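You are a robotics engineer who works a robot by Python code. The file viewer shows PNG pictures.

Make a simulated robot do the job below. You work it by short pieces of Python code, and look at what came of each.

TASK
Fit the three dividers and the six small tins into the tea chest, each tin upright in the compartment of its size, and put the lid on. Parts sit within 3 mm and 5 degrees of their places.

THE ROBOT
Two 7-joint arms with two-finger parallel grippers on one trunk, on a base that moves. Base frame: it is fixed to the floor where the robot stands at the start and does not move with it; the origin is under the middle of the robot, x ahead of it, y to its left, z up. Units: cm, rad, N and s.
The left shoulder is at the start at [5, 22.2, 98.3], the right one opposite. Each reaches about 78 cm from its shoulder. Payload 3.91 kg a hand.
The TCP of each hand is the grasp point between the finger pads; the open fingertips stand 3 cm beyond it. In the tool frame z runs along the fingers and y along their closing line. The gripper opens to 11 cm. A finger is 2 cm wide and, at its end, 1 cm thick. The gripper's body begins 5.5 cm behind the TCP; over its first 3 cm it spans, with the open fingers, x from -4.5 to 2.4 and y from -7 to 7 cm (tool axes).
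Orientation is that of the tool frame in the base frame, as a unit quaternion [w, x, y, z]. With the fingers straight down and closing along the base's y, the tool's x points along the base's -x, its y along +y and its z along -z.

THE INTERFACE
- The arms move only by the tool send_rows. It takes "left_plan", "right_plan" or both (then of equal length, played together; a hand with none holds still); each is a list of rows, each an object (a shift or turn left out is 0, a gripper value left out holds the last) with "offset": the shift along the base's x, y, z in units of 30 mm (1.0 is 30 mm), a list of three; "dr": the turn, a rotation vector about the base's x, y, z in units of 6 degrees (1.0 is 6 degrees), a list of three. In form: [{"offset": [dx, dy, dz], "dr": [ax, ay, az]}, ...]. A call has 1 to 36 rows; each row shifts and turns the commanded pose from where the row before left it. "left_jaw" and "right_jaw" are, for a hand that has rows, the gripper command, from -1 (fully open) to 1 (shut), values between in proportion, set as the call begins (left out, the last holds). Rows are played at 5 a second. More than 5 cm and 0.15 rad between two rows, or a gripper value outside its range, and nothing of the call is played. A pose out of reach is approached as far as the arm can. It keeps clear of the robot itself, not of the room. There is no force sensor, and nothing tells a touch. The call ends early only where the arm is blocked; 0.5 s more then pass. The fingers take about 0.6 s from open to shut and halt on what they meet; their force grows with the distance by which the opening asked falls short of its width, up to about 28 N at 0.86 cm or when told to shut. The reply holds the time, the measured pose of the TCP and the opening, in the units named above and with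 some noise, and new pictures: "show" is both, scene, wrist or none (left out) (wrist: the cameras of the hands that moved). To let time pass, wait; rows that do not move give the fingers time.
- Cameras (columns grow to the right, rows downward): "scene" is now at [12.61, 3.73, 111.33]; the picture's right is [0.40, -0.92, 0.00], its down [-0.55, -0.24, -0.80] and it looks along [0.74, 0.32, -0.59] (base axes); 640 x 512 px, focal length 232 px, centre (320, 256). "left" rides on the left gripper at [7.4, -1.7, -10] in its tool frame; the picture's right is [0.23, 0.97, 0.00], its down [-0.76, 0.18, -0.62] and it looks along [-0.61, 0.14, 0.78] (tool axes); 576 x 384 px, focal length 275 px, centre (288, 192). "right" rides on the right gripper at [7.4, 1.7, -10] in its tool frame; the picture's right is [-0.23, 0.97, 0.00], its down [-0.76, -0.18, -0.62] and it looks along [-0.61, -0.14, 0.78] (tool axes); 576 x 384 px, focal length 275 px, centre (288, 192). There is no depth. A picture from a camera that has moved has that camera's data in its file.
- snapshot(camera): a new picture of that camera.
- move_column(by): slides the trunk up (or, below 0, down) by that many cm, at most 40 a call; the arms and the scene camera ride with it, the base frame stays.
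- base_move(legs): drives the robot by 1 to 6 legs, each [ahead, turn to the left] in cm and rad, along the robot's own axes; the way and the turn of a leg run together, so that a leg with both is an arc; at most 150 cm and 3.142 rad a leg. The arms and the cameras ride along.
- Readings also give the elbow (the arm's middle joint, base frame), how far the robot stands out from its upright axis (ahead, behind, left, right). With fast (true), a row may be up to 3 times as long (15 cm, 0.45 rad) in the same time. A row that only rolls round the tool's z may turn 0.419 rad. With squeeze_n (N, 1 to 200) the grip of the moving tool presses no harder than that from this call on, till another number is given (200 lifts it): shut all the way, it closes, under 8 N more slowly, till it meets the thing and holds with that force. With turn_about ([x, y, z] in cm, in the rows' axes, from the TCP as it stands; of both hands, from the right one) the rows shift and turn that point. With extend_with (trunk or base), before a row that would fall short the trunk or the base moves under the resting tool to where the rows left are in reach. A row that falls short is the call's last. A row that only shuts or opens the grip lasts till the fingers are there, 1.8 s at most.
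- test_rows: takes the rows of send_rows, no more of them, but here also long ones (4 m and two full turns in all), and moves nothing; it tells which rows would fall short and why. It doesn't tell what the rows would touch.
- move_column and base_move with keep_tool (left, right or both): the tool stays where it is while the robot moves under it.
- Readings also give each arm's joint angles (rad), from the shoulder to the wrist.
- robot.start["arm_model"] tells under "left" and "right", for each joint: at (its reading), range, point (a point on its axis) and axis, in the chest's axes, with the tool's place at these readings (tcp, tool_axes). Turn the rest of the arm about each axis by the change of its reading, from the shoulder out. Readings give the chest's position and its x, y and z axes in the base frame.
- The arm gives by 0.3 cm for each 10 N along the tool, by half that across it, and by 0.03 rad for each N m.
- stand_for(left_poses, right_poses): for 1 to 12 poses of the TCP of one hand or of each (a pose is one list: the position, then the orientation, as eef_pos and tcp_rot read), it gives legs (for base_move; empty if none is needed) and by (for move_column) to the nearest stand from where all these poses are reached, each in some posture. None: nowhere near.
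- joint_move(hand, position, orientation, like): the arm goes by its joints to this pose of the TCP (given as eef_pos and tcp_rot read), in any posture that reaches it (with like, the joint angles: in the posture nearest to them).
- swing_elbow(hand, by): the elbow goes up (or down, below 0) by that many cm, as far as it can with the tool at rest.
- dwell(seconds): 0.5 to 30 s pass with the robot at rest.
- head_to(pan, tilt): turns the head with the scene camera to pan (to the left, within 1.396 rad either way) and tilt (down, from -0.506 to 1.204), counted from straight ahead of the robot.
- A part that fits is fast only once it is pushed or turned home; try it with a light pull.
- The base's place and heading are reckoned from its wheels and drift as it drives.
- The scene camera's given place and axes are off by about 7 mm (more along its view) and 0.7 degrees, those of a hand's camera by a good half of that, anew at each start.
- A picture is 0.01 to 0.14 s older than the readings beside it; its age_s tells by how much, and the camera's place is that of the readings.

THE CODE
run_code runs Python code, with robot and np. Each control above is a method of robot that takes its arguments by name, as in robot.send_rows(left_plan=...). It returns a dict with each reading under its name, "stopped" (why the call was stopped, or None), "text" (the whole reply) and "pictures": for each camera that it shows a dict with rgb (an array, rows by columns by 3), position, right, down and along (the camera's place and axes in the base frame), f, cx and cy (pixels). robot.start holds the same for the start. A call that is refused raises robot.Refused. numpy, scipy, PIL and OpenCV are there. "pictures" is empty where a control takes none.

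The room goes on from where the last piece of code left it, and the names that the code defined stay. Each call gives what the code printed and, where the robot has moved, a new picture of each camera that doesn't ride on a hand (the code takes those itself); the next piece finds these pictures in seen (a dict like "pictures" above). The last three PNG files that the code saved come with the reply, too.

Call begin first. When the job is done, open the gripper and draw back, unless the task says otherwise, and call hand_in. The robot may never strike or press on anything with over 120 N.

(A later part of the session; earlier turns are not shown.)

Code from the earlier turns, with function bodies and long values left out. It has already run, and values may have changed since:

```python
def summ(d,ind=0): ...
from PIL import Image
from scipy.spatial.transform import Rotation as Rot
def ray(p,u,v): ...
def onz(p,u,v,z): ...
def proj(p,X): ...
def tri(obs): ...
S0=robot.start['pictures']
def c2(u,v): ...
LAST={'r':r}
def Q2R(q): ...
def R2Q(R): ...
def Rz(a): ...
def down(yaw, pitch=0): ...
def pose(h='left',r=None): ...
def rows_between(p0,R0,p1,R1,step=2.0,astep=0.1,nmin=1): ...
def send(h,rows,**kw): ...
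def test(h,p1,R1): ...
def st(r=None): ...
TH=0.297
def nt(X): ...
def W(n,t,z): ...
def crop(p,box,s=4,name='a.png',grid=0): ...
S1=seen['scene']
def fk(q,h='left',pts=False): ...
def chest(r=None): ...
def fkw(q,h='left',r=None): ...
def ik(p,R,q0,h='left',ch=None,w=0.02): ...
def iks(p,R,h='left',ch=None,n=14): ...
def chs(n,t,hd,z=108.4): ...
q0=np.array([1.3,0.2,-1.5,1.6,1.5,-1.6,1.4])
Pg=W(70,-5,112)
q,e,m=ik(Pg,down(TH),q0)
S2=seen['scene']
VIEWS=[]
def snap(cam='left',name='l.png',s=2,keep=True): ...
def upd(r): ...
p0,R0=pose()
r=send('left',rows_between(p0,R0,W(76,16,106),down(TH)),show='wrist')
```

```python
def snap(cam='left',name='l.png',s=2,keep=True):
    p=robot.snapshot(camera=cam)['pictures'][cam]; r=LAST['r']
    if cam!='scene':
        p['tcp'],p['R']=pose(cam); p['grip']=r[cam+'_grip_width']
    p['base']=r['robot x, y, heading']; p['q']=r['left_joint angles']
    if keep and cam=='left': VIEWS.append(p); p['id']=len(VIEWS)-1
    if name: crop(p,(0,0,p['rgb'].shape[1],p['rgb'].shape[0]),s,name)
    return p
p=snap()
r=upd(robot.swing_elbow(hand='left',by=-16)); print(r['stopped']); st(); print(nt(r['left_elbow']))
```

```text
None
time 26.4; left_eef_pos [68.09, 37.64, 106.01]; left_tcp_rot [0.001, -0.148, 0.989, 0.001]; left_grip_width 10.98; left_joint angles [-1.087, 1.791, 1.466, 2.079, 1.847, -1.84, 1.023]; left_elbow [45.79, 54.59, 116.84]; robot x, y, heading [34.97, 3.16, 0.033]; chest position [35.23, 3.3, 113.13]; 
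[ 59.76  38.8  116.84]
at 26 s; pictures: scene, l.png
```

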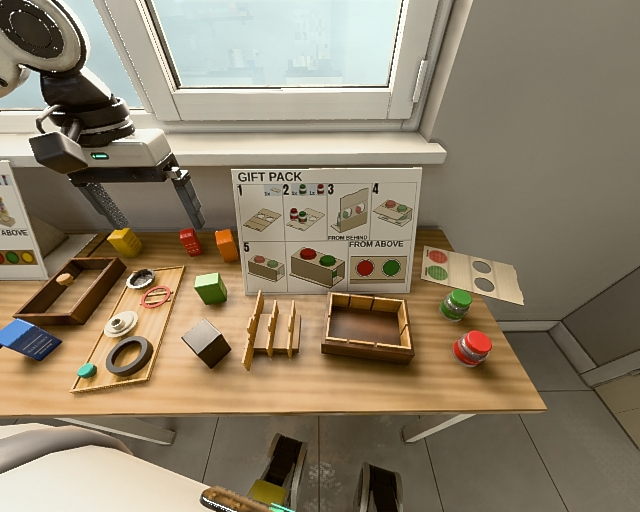

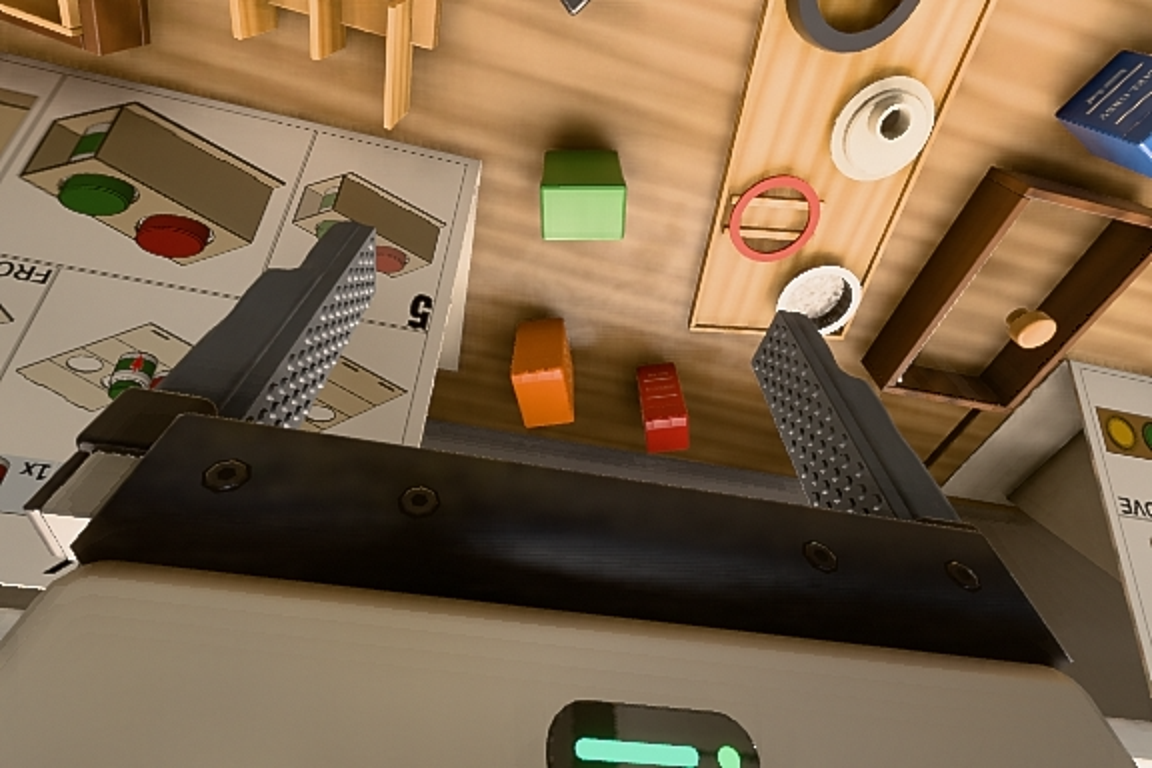

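```python
Pg=W(76,12,104)
q,e,m=ik(Pg,down(TH),q0); print(q,e,m)
qc=np.array(r['left_joint angles'])
for s in np.linspace(0,1,7):
    qq=qc+(q-qc)*s; c,Rc=chest(); pp,RR,pts=fk(qq,'left',True); print(nt(c+Rc@pp),nt(c+Rc@pts[3]),nt(c+Rc@pts[5]))
try:
    r=upd(robot.joint_move(hand='left',position=Pg.tolist(),orientation=R2Q(down(TH)),like=q.tolist())); print(r['stopped']); st()
except robot.Refused as e: print(e)
```

```text
[ 2.36  1.21 -2.11  2.11  1.9  -1.62  1.1 ] 3.6244931968043666e-05 0.3893059604501268
[ 76.06  16.03 106.  ] [ 60.09  38.62 116.86] [ 76.08  16.   125.  ]
[ 75.48  19.53 105.65] [ 56.51  40.35 117.  ] [ 75.42  19.92 124.65]
[ 74.92  20.1  103.93] [ 54.86  41.2  114.56] [ 75.22  22.47 122.78]
[ 74.96  17.34 102.3 ] [ 56.1   40.77 112.04] [ 75.88  21.65 120.78]
[ 75.19  13.19 101.9 ] [ 59.23  39.34 111.95] [ 76.68  17.89 120.25]
[ 75.39  10.66 102.54] [ 61.82  37.72 115.29] [ 76.67  13.69 121.26]
[ 76.  12. 104.] [ 61.4   36.83 121.  ] [ 76.  12. 123.]
None
time 33.2; left_eef_pos [69.19, 33.73, 104.06]; left_tcp_rot [-0.001, -0.149, 0.989, -0.002]; left_grip_width 10.98; left_joint angles [-0.873, 1.915, 1.127, 2.11, 1.878, -1.644, 1.112]; left_elbow [48.22, 53.34, 120.2]; robot x, y, heading [34.97, 3.15, 0.033]; chest position [34.96, 3.31, 113.35];
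at 33 s; pictures: scene
```

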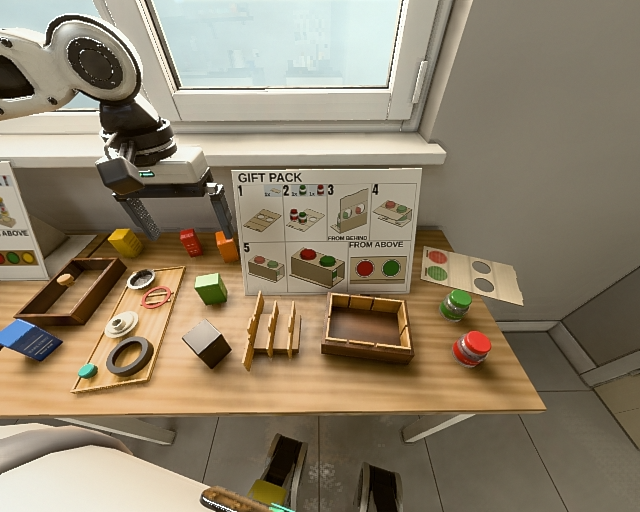

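```python
Pg=W(70,-16,104)
q,e,m=ik(Pg,down(TH),q0); print(q,e,m)
print(test('left',Pg,down(TH))['text'])
qc=np.array(r['left_joint angles'])
for s in np.linspace(0,1,7):
    qq=qc+(q-qc)*s; c,Rc=chest(); pp,RR,pts=fk(qq,'left',True); print(nt(c+Rc@pp),nt(c+Rc@pts[3]),nt(c+Rc@pts[5]))
```

```text
[ 1.88  0.31 -1.59  1.8   1.88 -1.58  1.76] 1.5554827268777384e-05 0.42740673102471205
left hand would fall short: row 6, 7, 8 (row 6: joint 1, 2 at its end (1 is at the shoulder); short by 1.3 cm and 0.0 rad; another posture of the arm reaches the last pose; with extend_with the robot looks for a place from which the rows are in reach)
[ 75.88  12.14 104.  ] [ 61.43  37.03 120.24] [ 75.93  12.22 123.  ]
[ 76.42  18.43 103.17] [ 55.52  40.88 115.93] [ 76.37  21.81 121.87]
[ 76.79  16.97 100.11] [ 54.81  40.78 108.19] [ 77.45  25.28 117.18]
[77.53  8.02 99.13] [ 59.96  36.44 102.35] [ 80.48  19.69 113.83]
[ 75.86  -3.78 101.64] [ 67.93  29.   102.75] [ 81.73   7.32 115.9 ]
[ 71.58 -12.81 103.97] [ 73.79  20.44 110.31] [ 77.38  -6.21 120.82]
[ 70. -16. 104.] [ 73.55  12.65 122.14] [ 70.01 -15.99 123.  ]
at 33 s; pictures: scene
```

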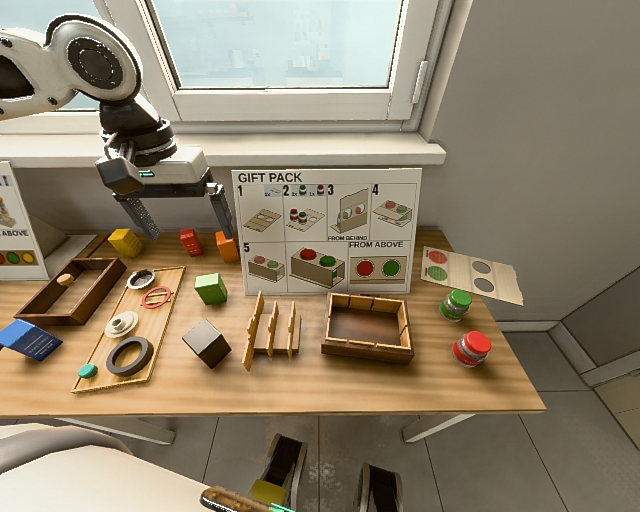

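```python
r=upd(robot.move_column(by=9))
Pg=W(70,-18,112)
q,e,m=ik(Pg,down(TH),q0); print(q,e,m)
try:
    r=upd(robot.joint_move(hand='left',position=Pg.tolist(),orientation=R2Q(down(TH)),like=q.tolist())); print(r['stopped']); st()
except robot.Refused as e: print(e)
```

```text
[ 1.83  0.24 -1.56  1.75  1.83 -1.59  1.78] 1.9213108349687485e-05 0.414514382096165
None
time 40.4; left_eef_pos [72.16, 3.27, 112.0]; left_tcp_rot [-0.001, -0.148, 0.989, 0.001]; left_grip_width 10.98; left_joint angles [1.803, 0.239, -1.534, 1.749, 1.81, -1.623, 1.784]; left_elbow [67.85, 31.57, 129.26]; robot x, y, heading [34.97, 3.15, 0.033]; chest position [35.24, 3.28, 122.2];
at 40 s; pictures: scene
```

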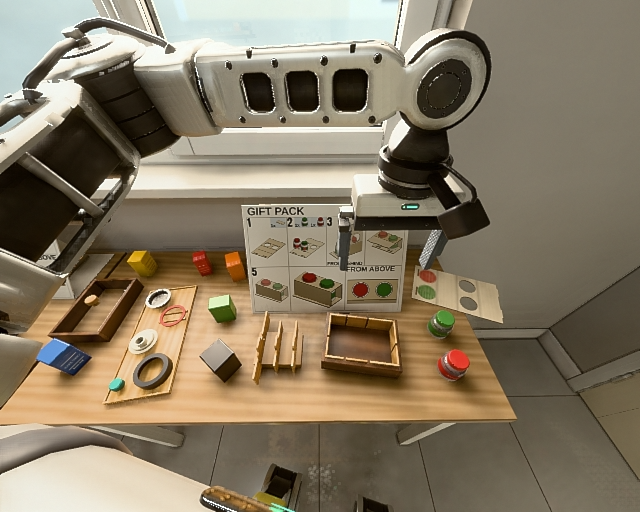

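```python
r=upd(robot.move_column(by=-9)); st()
def goto(P,R,h='left',step=2.0,astep=0.1,fix=True,tol=0.05,**kw):
    p0,R0=pose(h)
    r=send(h,rows_between(p0,R0,P,R,step,astep),**kw)
    return r
def err(P,R,h='left'):
    p0,R0=pose(h); return nt(p0-np.array(P)), np.degrees(nt((R0*R.inv()).as_rotvec()))
P=W(70,-18,96);R=down(TH)
goto(P,R); st(); print(err(P,R))
p=snap()
for i in range(4):
    r=upd(robot.dwell(seconds=0.5)); print(r['left_eef_pos'],r['left_tcp_rot'],r['chest position'],r['robot x, y, heading'])
    pp=robot.snapshot(camera='left')['pictures']['left']; print(pp['position'].tolist(),pp['along'].tolist(),pp['right'].tolist())
```

```text
time 42.1; left_eef_pos [72.18, 3.16, 102.99]; left_tcp_rot [-0.002, -0.148, 0.989, 0.001]; left_grip_width 10.98; left_joint angles [1.803, 0.243, -1.539, 1.751, 1.81, -1.616, 1.784]; left_elbow [67.86, 31.7, 120.26]; robot x, y, heading [34.97, 3.16, 0.033]; chest position [35.07, 3.27, 113.49]; 
time 43.2; left_eef_pos [72.31, 3.39, 95.98]; left_tcp_rot [0.003, -0.148, 0.989, -0.002]; left_grip_width 10.98; left_joint angles [1.679, 0.253, -1.635, 1.803, 1.66, -1.508, 1.81]; left_elbow [68.55, 31.92, 116.56]; robot x, y, heading [34.97, 3.15, 0.033]; chest position [35.07, 3.28, 113.49]; 
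(array([ 0.14,  0.08, -0.02]), array([-0.28, -0.31,  0.01]))
[72.32, 3.36, 96.03] [0.003, -0.148, 0.989, -0.002] [35.07, 3.27, 113.49] [34.97, 3.15, 0.033]
[65.6, -0.25, 106.06] [0.5415, 0.3133, -0.7802] [-0.5039, 0.8637, -0.003]
[72.31, 3.35, 96.03] [0.003, -0.148, 0.989, -0.002] [35.07, 3.27, 113.49] [34.97, 3.15, 0.033]
[65.59, -0.25, 106.06] [0.5417, 0.3131, -0.7801] [-0.5037, 0.8638, -0.0031]
[72.31, 3.35, 96.03] [0.003, -0.148, 0.989, -0.002] [35.07, 3.27, 113.49] [34.97, 3.15, 0.033]
[65.59, -0.25, 106.06] [0.5416, 0.3131, -0.7802] [-0.5037, 0.8638, -0.003]
[72.31, 3.35, 96.02] [0.003, -0.148, 0.989, -0.002] [35.07, 3.27, 113.49] [34.97, 3.15, 0.033]
[65.59, -0.25, 106.05] [0.5416, 0.3131, -0.7802] [-0.5037, 0.8638, -0.003]
at 45 s; pictures: scene, l.png
```

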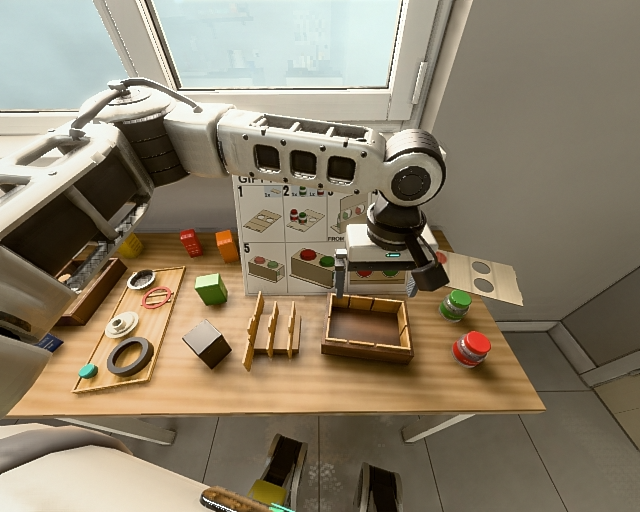

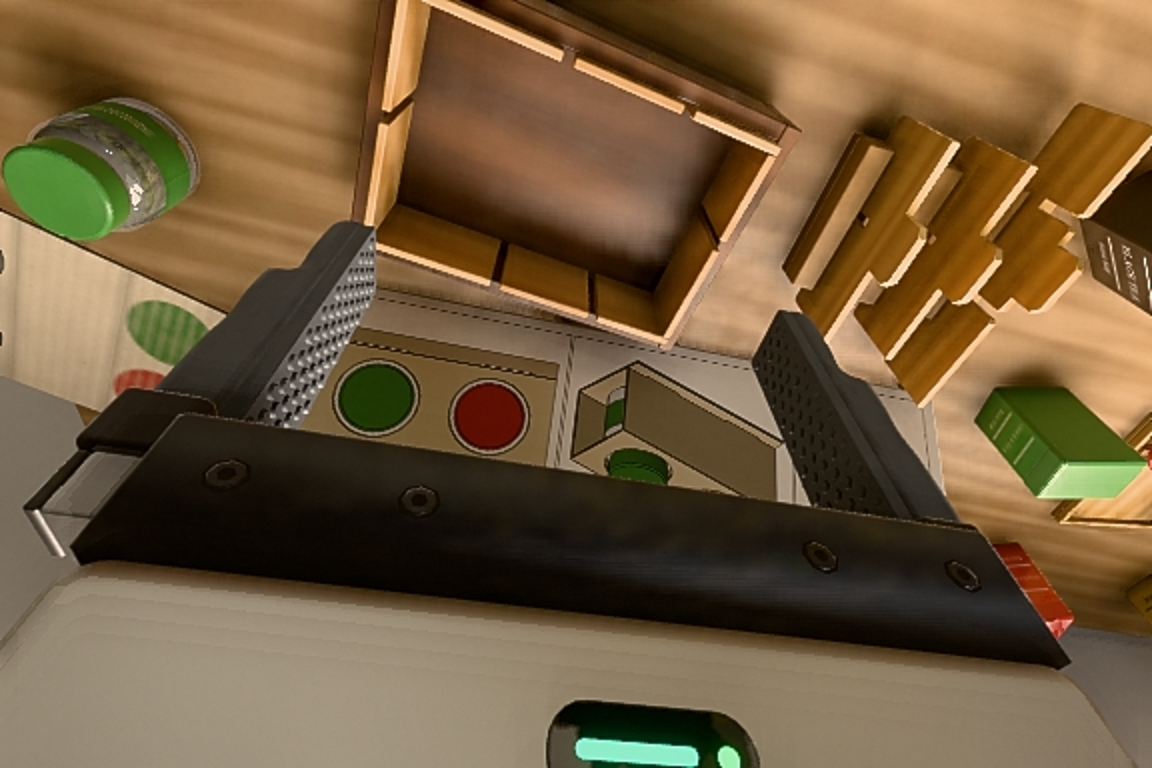

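```python
print(tri([(S1,314,131),(S2,232,169),(S0['scene'],317,123.5)]),nt(tri([(S1,314,131),(S2,232,169),(S0['scene'],317,123.5)])[0]))
print(nt(tri([(S1,516,147.5),(S2,422,168),(S0['scene'],456,125)])[0]))
# nominal camera in tool frame
def camR(p): 
    M=np.array([p['right'],p['down'],p['along']],float).T
    U,_,Vt=np.linalg.svd(M); return U@Vt
Rs=[];ts=[]
for p in VIEWS+[dict(S0['left'],tcp=np.array(robot.start['left_eef_pos']),R=Q2R(robot.start['left_tcp_rot']))]:
    Rt=p['R'].as_matrix(); Rs.append(Rt.T@camR(p)); ts.append(Rt.T@(p['position']-p['tcp']))
    print(np.round(Rs[-1].T,4).tolist(),ts[-1])
```

```text
(array([ 89.41,  38.03, 101.52]), [[0.3, -0.3], [-0.1, 0.2], [-0.1, 0.0]]) [ 96.63  10.19 101.52]
[ 95.99 -31.72 101.76]
[[0.2251, 0.9743, 0.0007], [-0.762, 0.1764, -0.6231], [-0.6072, 0.1397, 0.7821]] [  7.64  -1.71 -10.17]
[[0.2294, 0.9733, -0.0021], [-0.7619, 0.1782, -0.6227], [-0.6057, 0.1445, 0.7824]] [  7.43  -1.52 -10.06]
[[0.2279, 0.9737, 0.0002], [-0.761, 0.1783, -0.6238], [-0.6074, 0.1421, 0.7816]] [  7.41  -1.45 -10.15]
at 45 s; pictures: none, as the robot has not moved
```

```python
RC0=np.array([[0.2290,0.9734,0],[-0.7612,0.1791,-0.6233],[-0.6067,0.1427,0.7820]]).T
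U,_,Vt=np.linalg.svd(RC0);RC0=U@Vt; TC0=np.array([7.4,-1.6,-10.1])
def viewpose(X,dist,R,uv=(288,105)):
    d=np.array([(uv[0]-288)/274.7,(uv[1]-192)/274.7,1]);d/=np.linalg.norm(d)
    C=np.array(X)-R.as_matrix()@RC0@d*dist
    return C-R.apply(TC0)
plan=[]
for X,dist,yaw,pitch in [((71.5,-19,79),26,0,0),((71.5,-19,79),24,-0.25,-0.3),((71.5,-19,79),26,0.6,0),((71.5,-19,79),25,-0.8,0),((71.5,-19,79),25,-1.57,0),((71.5,-19,79),25,-1.8,-0.3),((71.5,-19,79),26,-2.4,0),((72,-8,79),30,-1.0,0.15),((72,2,80),25,-1.57,0.1),((72,2,80),24,-0.8,-0.1),((72,2,80),24,-0.2,-0.2),((72,2,80),26,0.6,0.1),((72,2,80),26,1.1,0.2)]:
    R=down(TH+yaw,pitch);P=viewpose(W(*X),dist,R); q,e,m=ik(P,R,q0)
    print(nt(P),yaw,pitch,q,'%.2f %.2f'%(e,m)); plan.append((P,R))
```

```text
[ 69.84 -19.53  93.18] 0 0 [ 1.54  0.2  -1.59  1.74  1.54 -1.56  1.81] 0.00 0.45
[ 74.04 -20.03  91.04] -0.25 -0.3 [ 1.49  0.13 -1.6   1.31  1.78 -1.62  1.21] 0.00 0.39
[ 70.43 -20.38  93.18] 0.6 0 [ 1.54  0.17 -1.58  1.69  1.53 -1.56  2.38] 0.00 0.44
[ 70.26 -18.37  92.24] -0.8 0 [ 1.51  0.24 -1.58  1.77  1.51 -1.56  1.  ] 0.00 0.45
[ 71.05 -17.69  92.24] -1.57 0 [ 1.48  0.26 -1.55  1.77  1.49 -1.59  0.2 ] 0.00 0.42
[ 70.46 -21.49  92.04] -1.8 -0.3 [ 1.68 -0.08 -1.8   1.44  1.7  -1.65 -0.05] 0.00 0.32
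[ 72.37 -17.48  93.18] -2.4 0 [ 1.58  0.27 -1.63  1.74  1.57 -1.52 -0.67] 0.00 0.49
[68.2  -3.67 96.25] -1.0 0.15 [ 1.63  0.83 -1.57  2.37  1.53 -1.47  0.81] 0.00 0.15
[71.55  4.63 93.04] -1.57 0.1 [ 1.44  1.15 -1.49  2.31  1.52 -1.48 -0.14] 0.00 0.20
[71.92  1.55 92.34] -0.8 -0.1 [ 1.51  0.89 -1.58  2.17  1.57 -1.62  0.74] 0.00 0.35
[73.4   1.34 92.26] -0.2 -0.2 [ 1.51  0.88 -1.59  2.03  1.69 -1.6   1.21] 0.00 0.41
[69.77 -0.17 93.94] 0.6 0.1 [ 1.53  0.84 -1.55  2.32  1.47 -1.65  2.34] 0.00 0.20
[70.46 -2.2  93.56] 1.1 0.2 [ 1.91  0.61 -1.98  2.2   1.63 -1.43  2.9 ] 0.00 0.10
at 45 s; pictures: none, as the robot has not moved
```

```python
def montage(ps,name,cols=2,h=270,s=1.5):
    ims=[crop(p,(0,0,576,h),s,None) for p in ps]
    w,hh=ims[0].size; rows=(len(ims)+cols-1)//cols
    M=Image.new('RGB',(w*cols,hh*rows))
    for i,im in enumerate(ims): M.paste(im,((i%cols)*w,(i//cols)*hh))
    M.save(name)
def look(P,R,name=None,**kw):
    r=goto(P,R,**kw); upd(robot.dwell(seconds=0.5)); return snap(name=name)
ps=[]
for i in [2,0,1,3,4,5,6]:
    P,R=plan[i]; p=look(P,R); ps.append(p); print(p['id'],err(P,R),LAST['r']['left_joint angles'],LAST['r']['chest position'])
montage(ps,'m.png')
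```

```text
2 (array([-0.08,  0.01,  0.15]), array([ 0.11,  0.02, -0.11])) [1.656, 0.161, -1.691, 1.693, 1.642, -1.457, 2.386] [35.12, 3.25, 113.19]
3 (array([ 0.15,  0.05, -0.24]), array([0.15, 0.21, 0.23])) [1.642, 0.19, -1.688, 1.737, 1.628, -1.459, 1.808] [35.24, 3.28, 113.27]
4 (array([-0.18, -0.  ,  0.05]), array([-0.32, -0.08,  0.02])) [1.522, 0.129, -1.637, 1.33, 1.82, -1.59, 1.208] [35.24, 3.28, 113.27]
5 (array([ 0.07,  0.03, -0.08]), array([ 0.45, -0.14, -0.14])) [1.606, 0.227, -1.672, 1.765, 1.588, -1.48, 0.998] [35.17, 3.36, 113.09]
6 (array([ 0.07, -0.  ,  0.08]), array([-0.07,  0.09,  0.02])) [1.6, 0.258, -1.66, 1.772, 1.583, -1.484, 0.209] [35.23, 3.22, 113.25]
7 (array([-0.04, -0.06, -0.01]), array([-0.09,  0.06,  0.22])) [1.651, -0.072, -1.749, 1.44, 1.665, -1.698, -0.037] [35.24, 3.35, 112.8]
8 (array([ 0.02, -0.05,  0.05]), array([-0.06, -0.25, -0.02])) [1.609, 0.272, -1.637, 1.742, 1.595, -1.511, -0.668] [35.24, 3.34, 112.8]
at 60 s; pictures: scene, m.png
```

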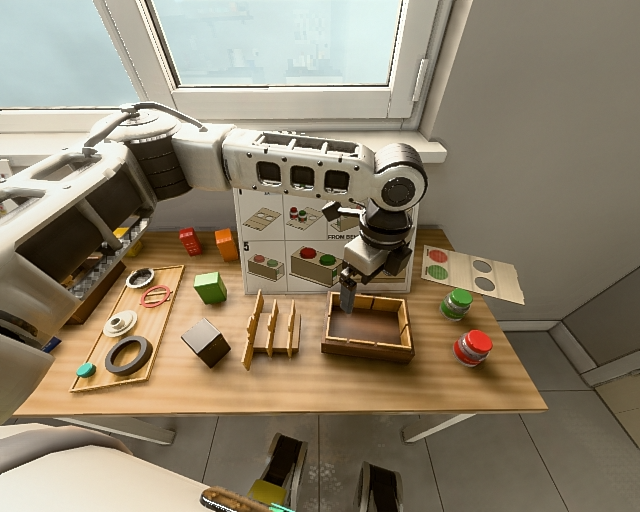

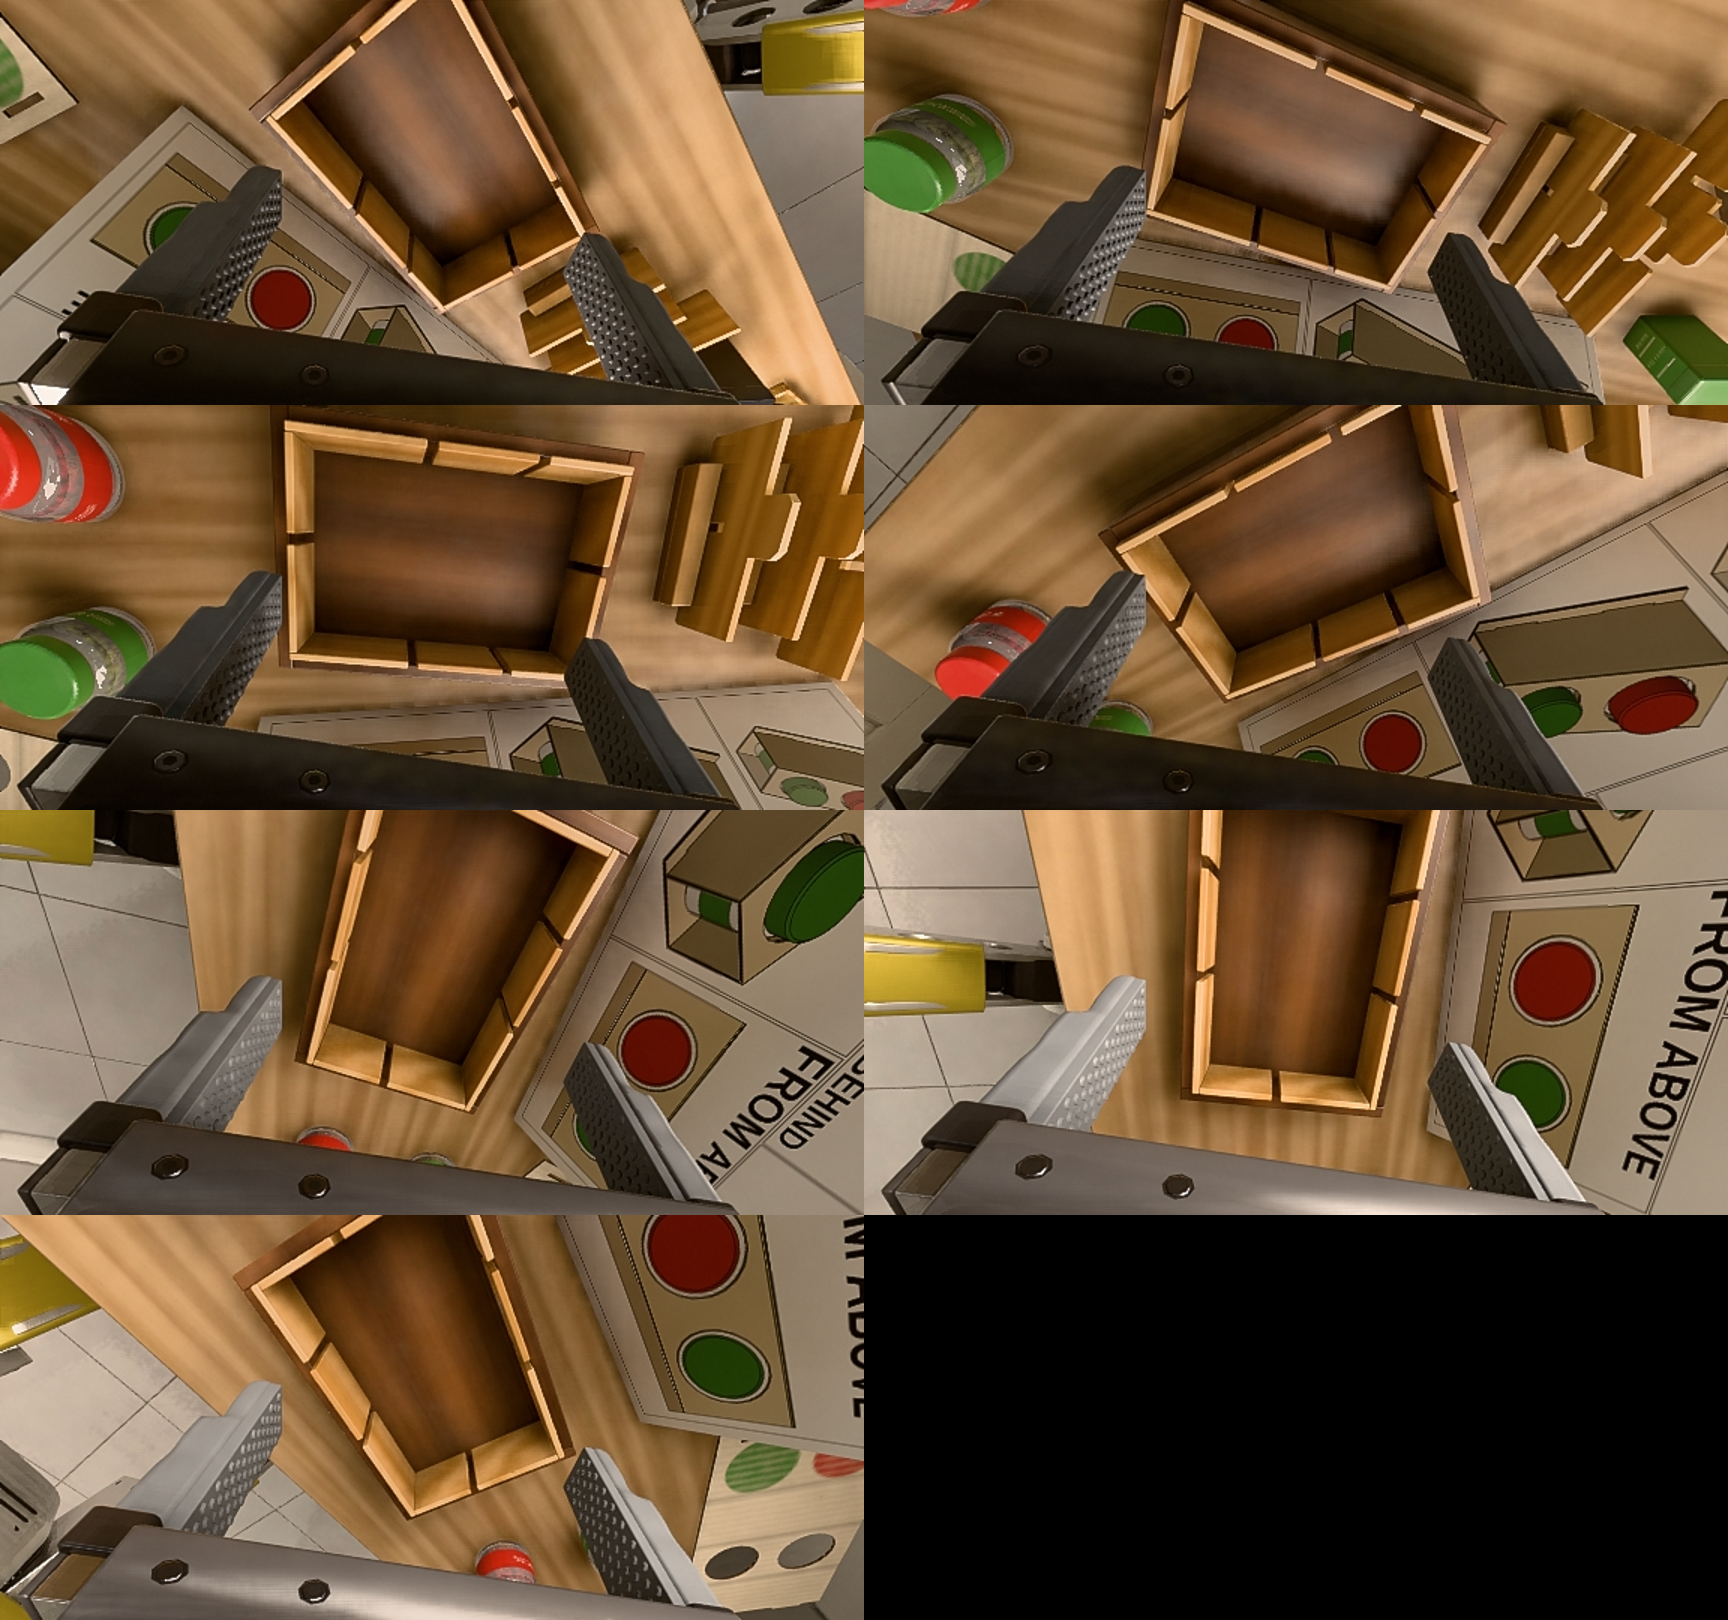

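```python
ps=[]
for i in [7,8,9,10,11,12]:
    P,R=plan[i]; p=look(P,R); ps.append(p); print(p['id'],err(P,R),LAST['r']['left_joint angles'],LAST['r']['chest position'])
montage(ps,'m.png')
for p in VIEWS:
    Rt=p['R'].as_matrix(); print(p['id'],Rt.T@(p['position']-p['tcp']),np.degrees(Rot.from_matrix(Rt.T@camR(p)@RC0.T).as_rotvec()))
```

```text
9 (array([ 0.01,  0.03, -0.03]), array([-0.07,  0.09, -0.45])) [1.684, 0.829, -1.595, 2.367, 1.559, -1.45, 0.803] [35.14, 3.2, 112.73]
10 (array([-0.1 , -0.05, -0.13]), array([-0.07,  0.15,  0.36])) [1.574, 1.154, -1.644, 2.318, 1.541, -1.419, -0.133] [35.26, 3.21, 113.54]
11 (array([0.09, 0.06, 0.04]), array([-0.16,  0.05,  0.06])) [1.571, 0.899, -1.662, 2.168, 1.587, -1.569, 0.735] [35.27, 3.29, 113.78]
12 (array([-0.06,  0.08, -0.06]), array([ 0.16, -0.25,  0.07])) [1.538, 0.887, -1.634, 2.037, 1.696, -1.573, 1.213] [35.27, 3.28, 113.78]
13 (array([ 0.14, -0.13,  0.08]), array([-0.22,  0.2 , -0.12])) [1.627, 0.836, -1.66, 2.32, 1.496, -1.576, 2.346] [35.19, 3.24, 113.58]
14 (array([-0.18,  0.02,  0.01]), array([ 0.16, -0.12, -0.08])) [1.644, 0.667, -1.695, 2.213, 1.524, -1.67, 2.908] [35.23, 3.28, 113.45]
0 [  7.64  -1.71 -10.17] [0.04 0.   0.23]
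1 [  7.43  -1.52 -10.06] [-0.11  0.07 -0.02]
2 [  7.43  -1.67 -10.02] [ 0.05 -0.01  0.05]
3 [  7.36  -1.64 -10.19] [-0.08 -0.01  0.05]
4 [  7.36  -1.85 -10.1 ] [-0.15  0.11  0.21]
5 [  7.27  -1.79 -10.05] [ 0.06  0.18 -0.01]
6 [  7.35  -1.76 -10.11] [ 0.02 -0.1   0.02]
7 [  7.49  -1.74 -10.21] [0.04 0.05 0.24]
8 [  7.4   -1.77 -10.15] [0.11 0.04 0.15]
9 [  7.37  -1.78 -10.01] [-0.08 -0.22 -0.11]
10 [  7.51  -1.59 -10.13] [-0.06  0.   -0.04]
11 [  7.43  -1.64 -10.23] [-0.07  0.04  0.04]
12 [  7.43  -1.71 -10.2 ] [-0.01  0.04  0.1 ]
13 [ 7.38 -1.57 -9.92] [-0.03 -0.11  0.08]
14 [  7.2   -1.72 -10.03] [-0.14  0.12  0.05]
at 75 s; pictures: scene, m.png
```

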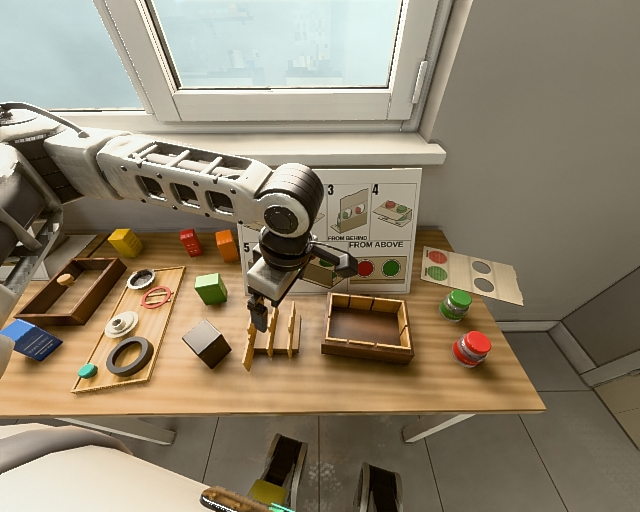

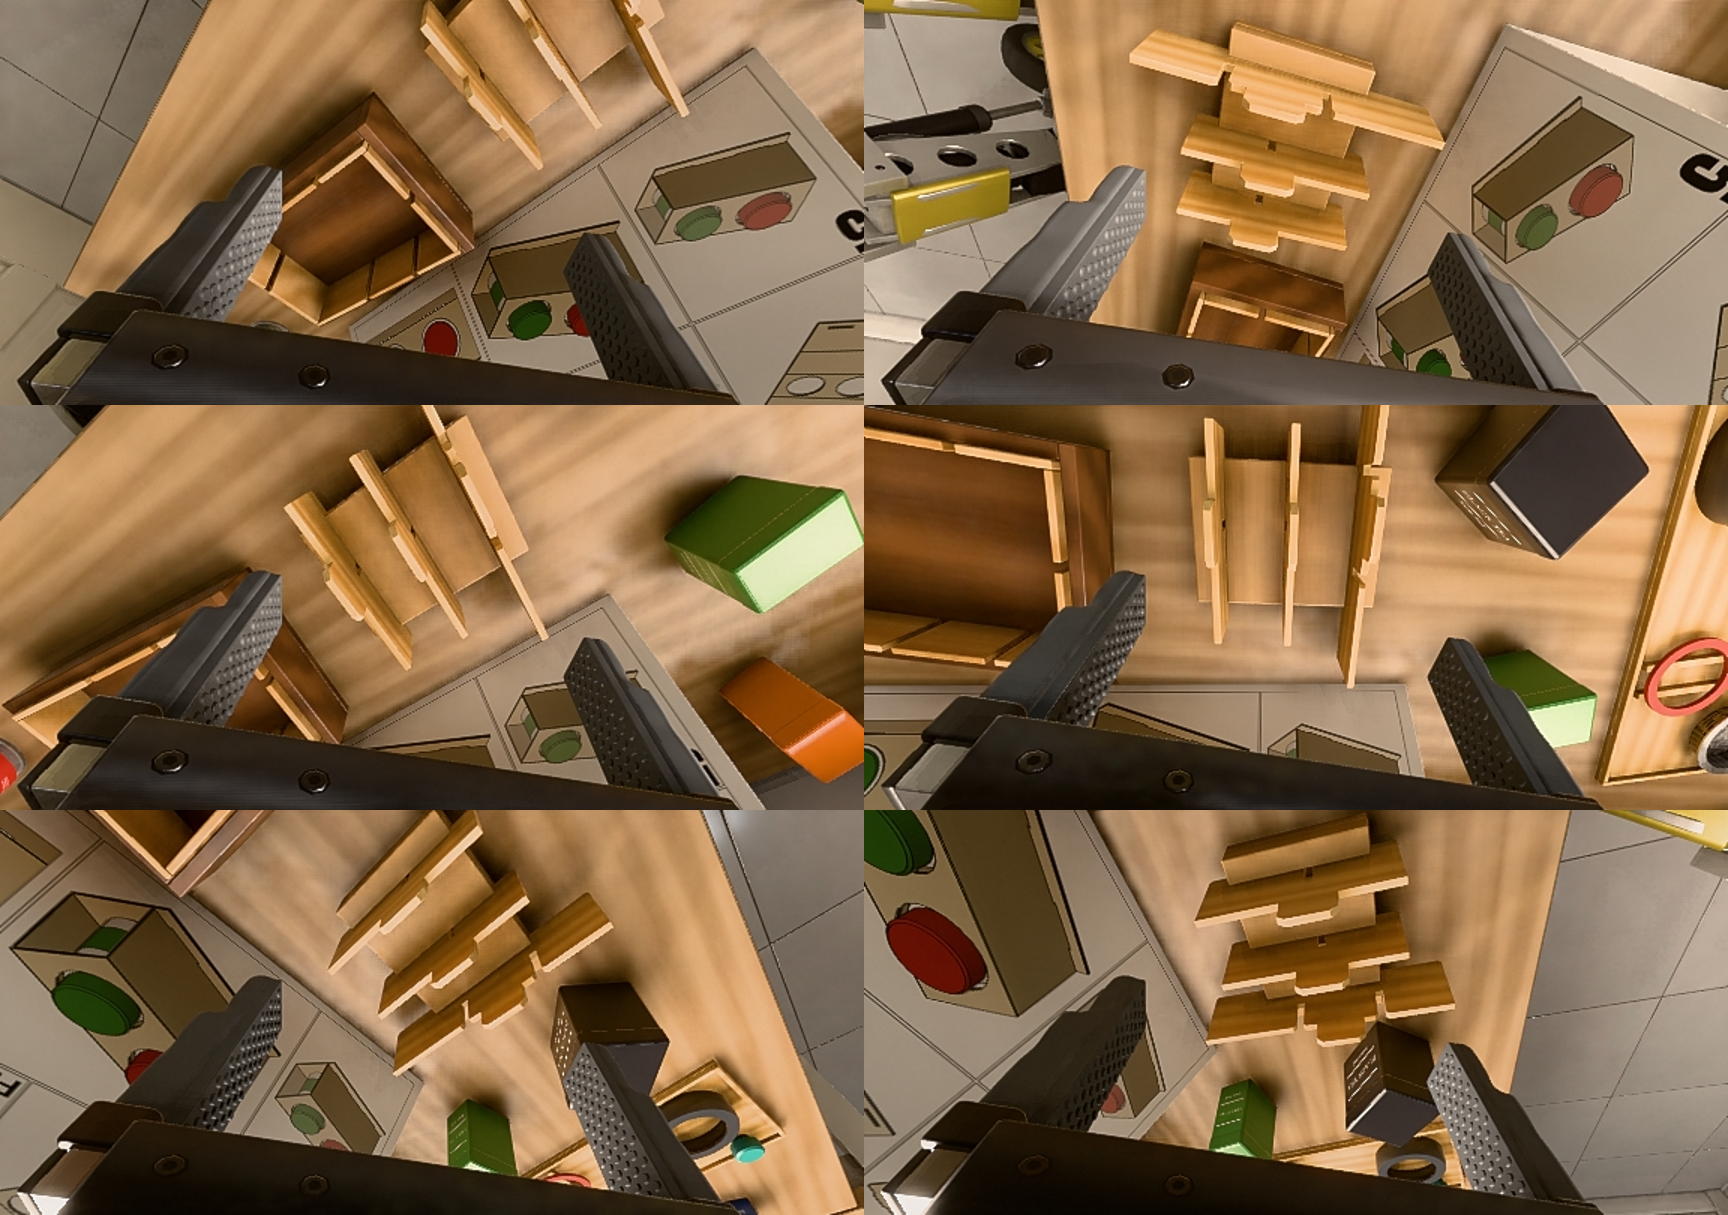

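```python
import pickle
def savev(): pickle.dump([{k:(v.as_quat() if k=='R' else v) for k,v in p.items()} for p in VIEWS],open('views.pkl','wb'))
savev()
crop(VIEWS[4],(170,0,440,200),6,'a.png')
crop(VIEWS[10],(170,0,400,180),7,'b.png')
crop(VIEWS[14],(210,0,410,170),7,'c.png')
```

```text
at 75 s; pictures: a.png, b.png, c.png
```

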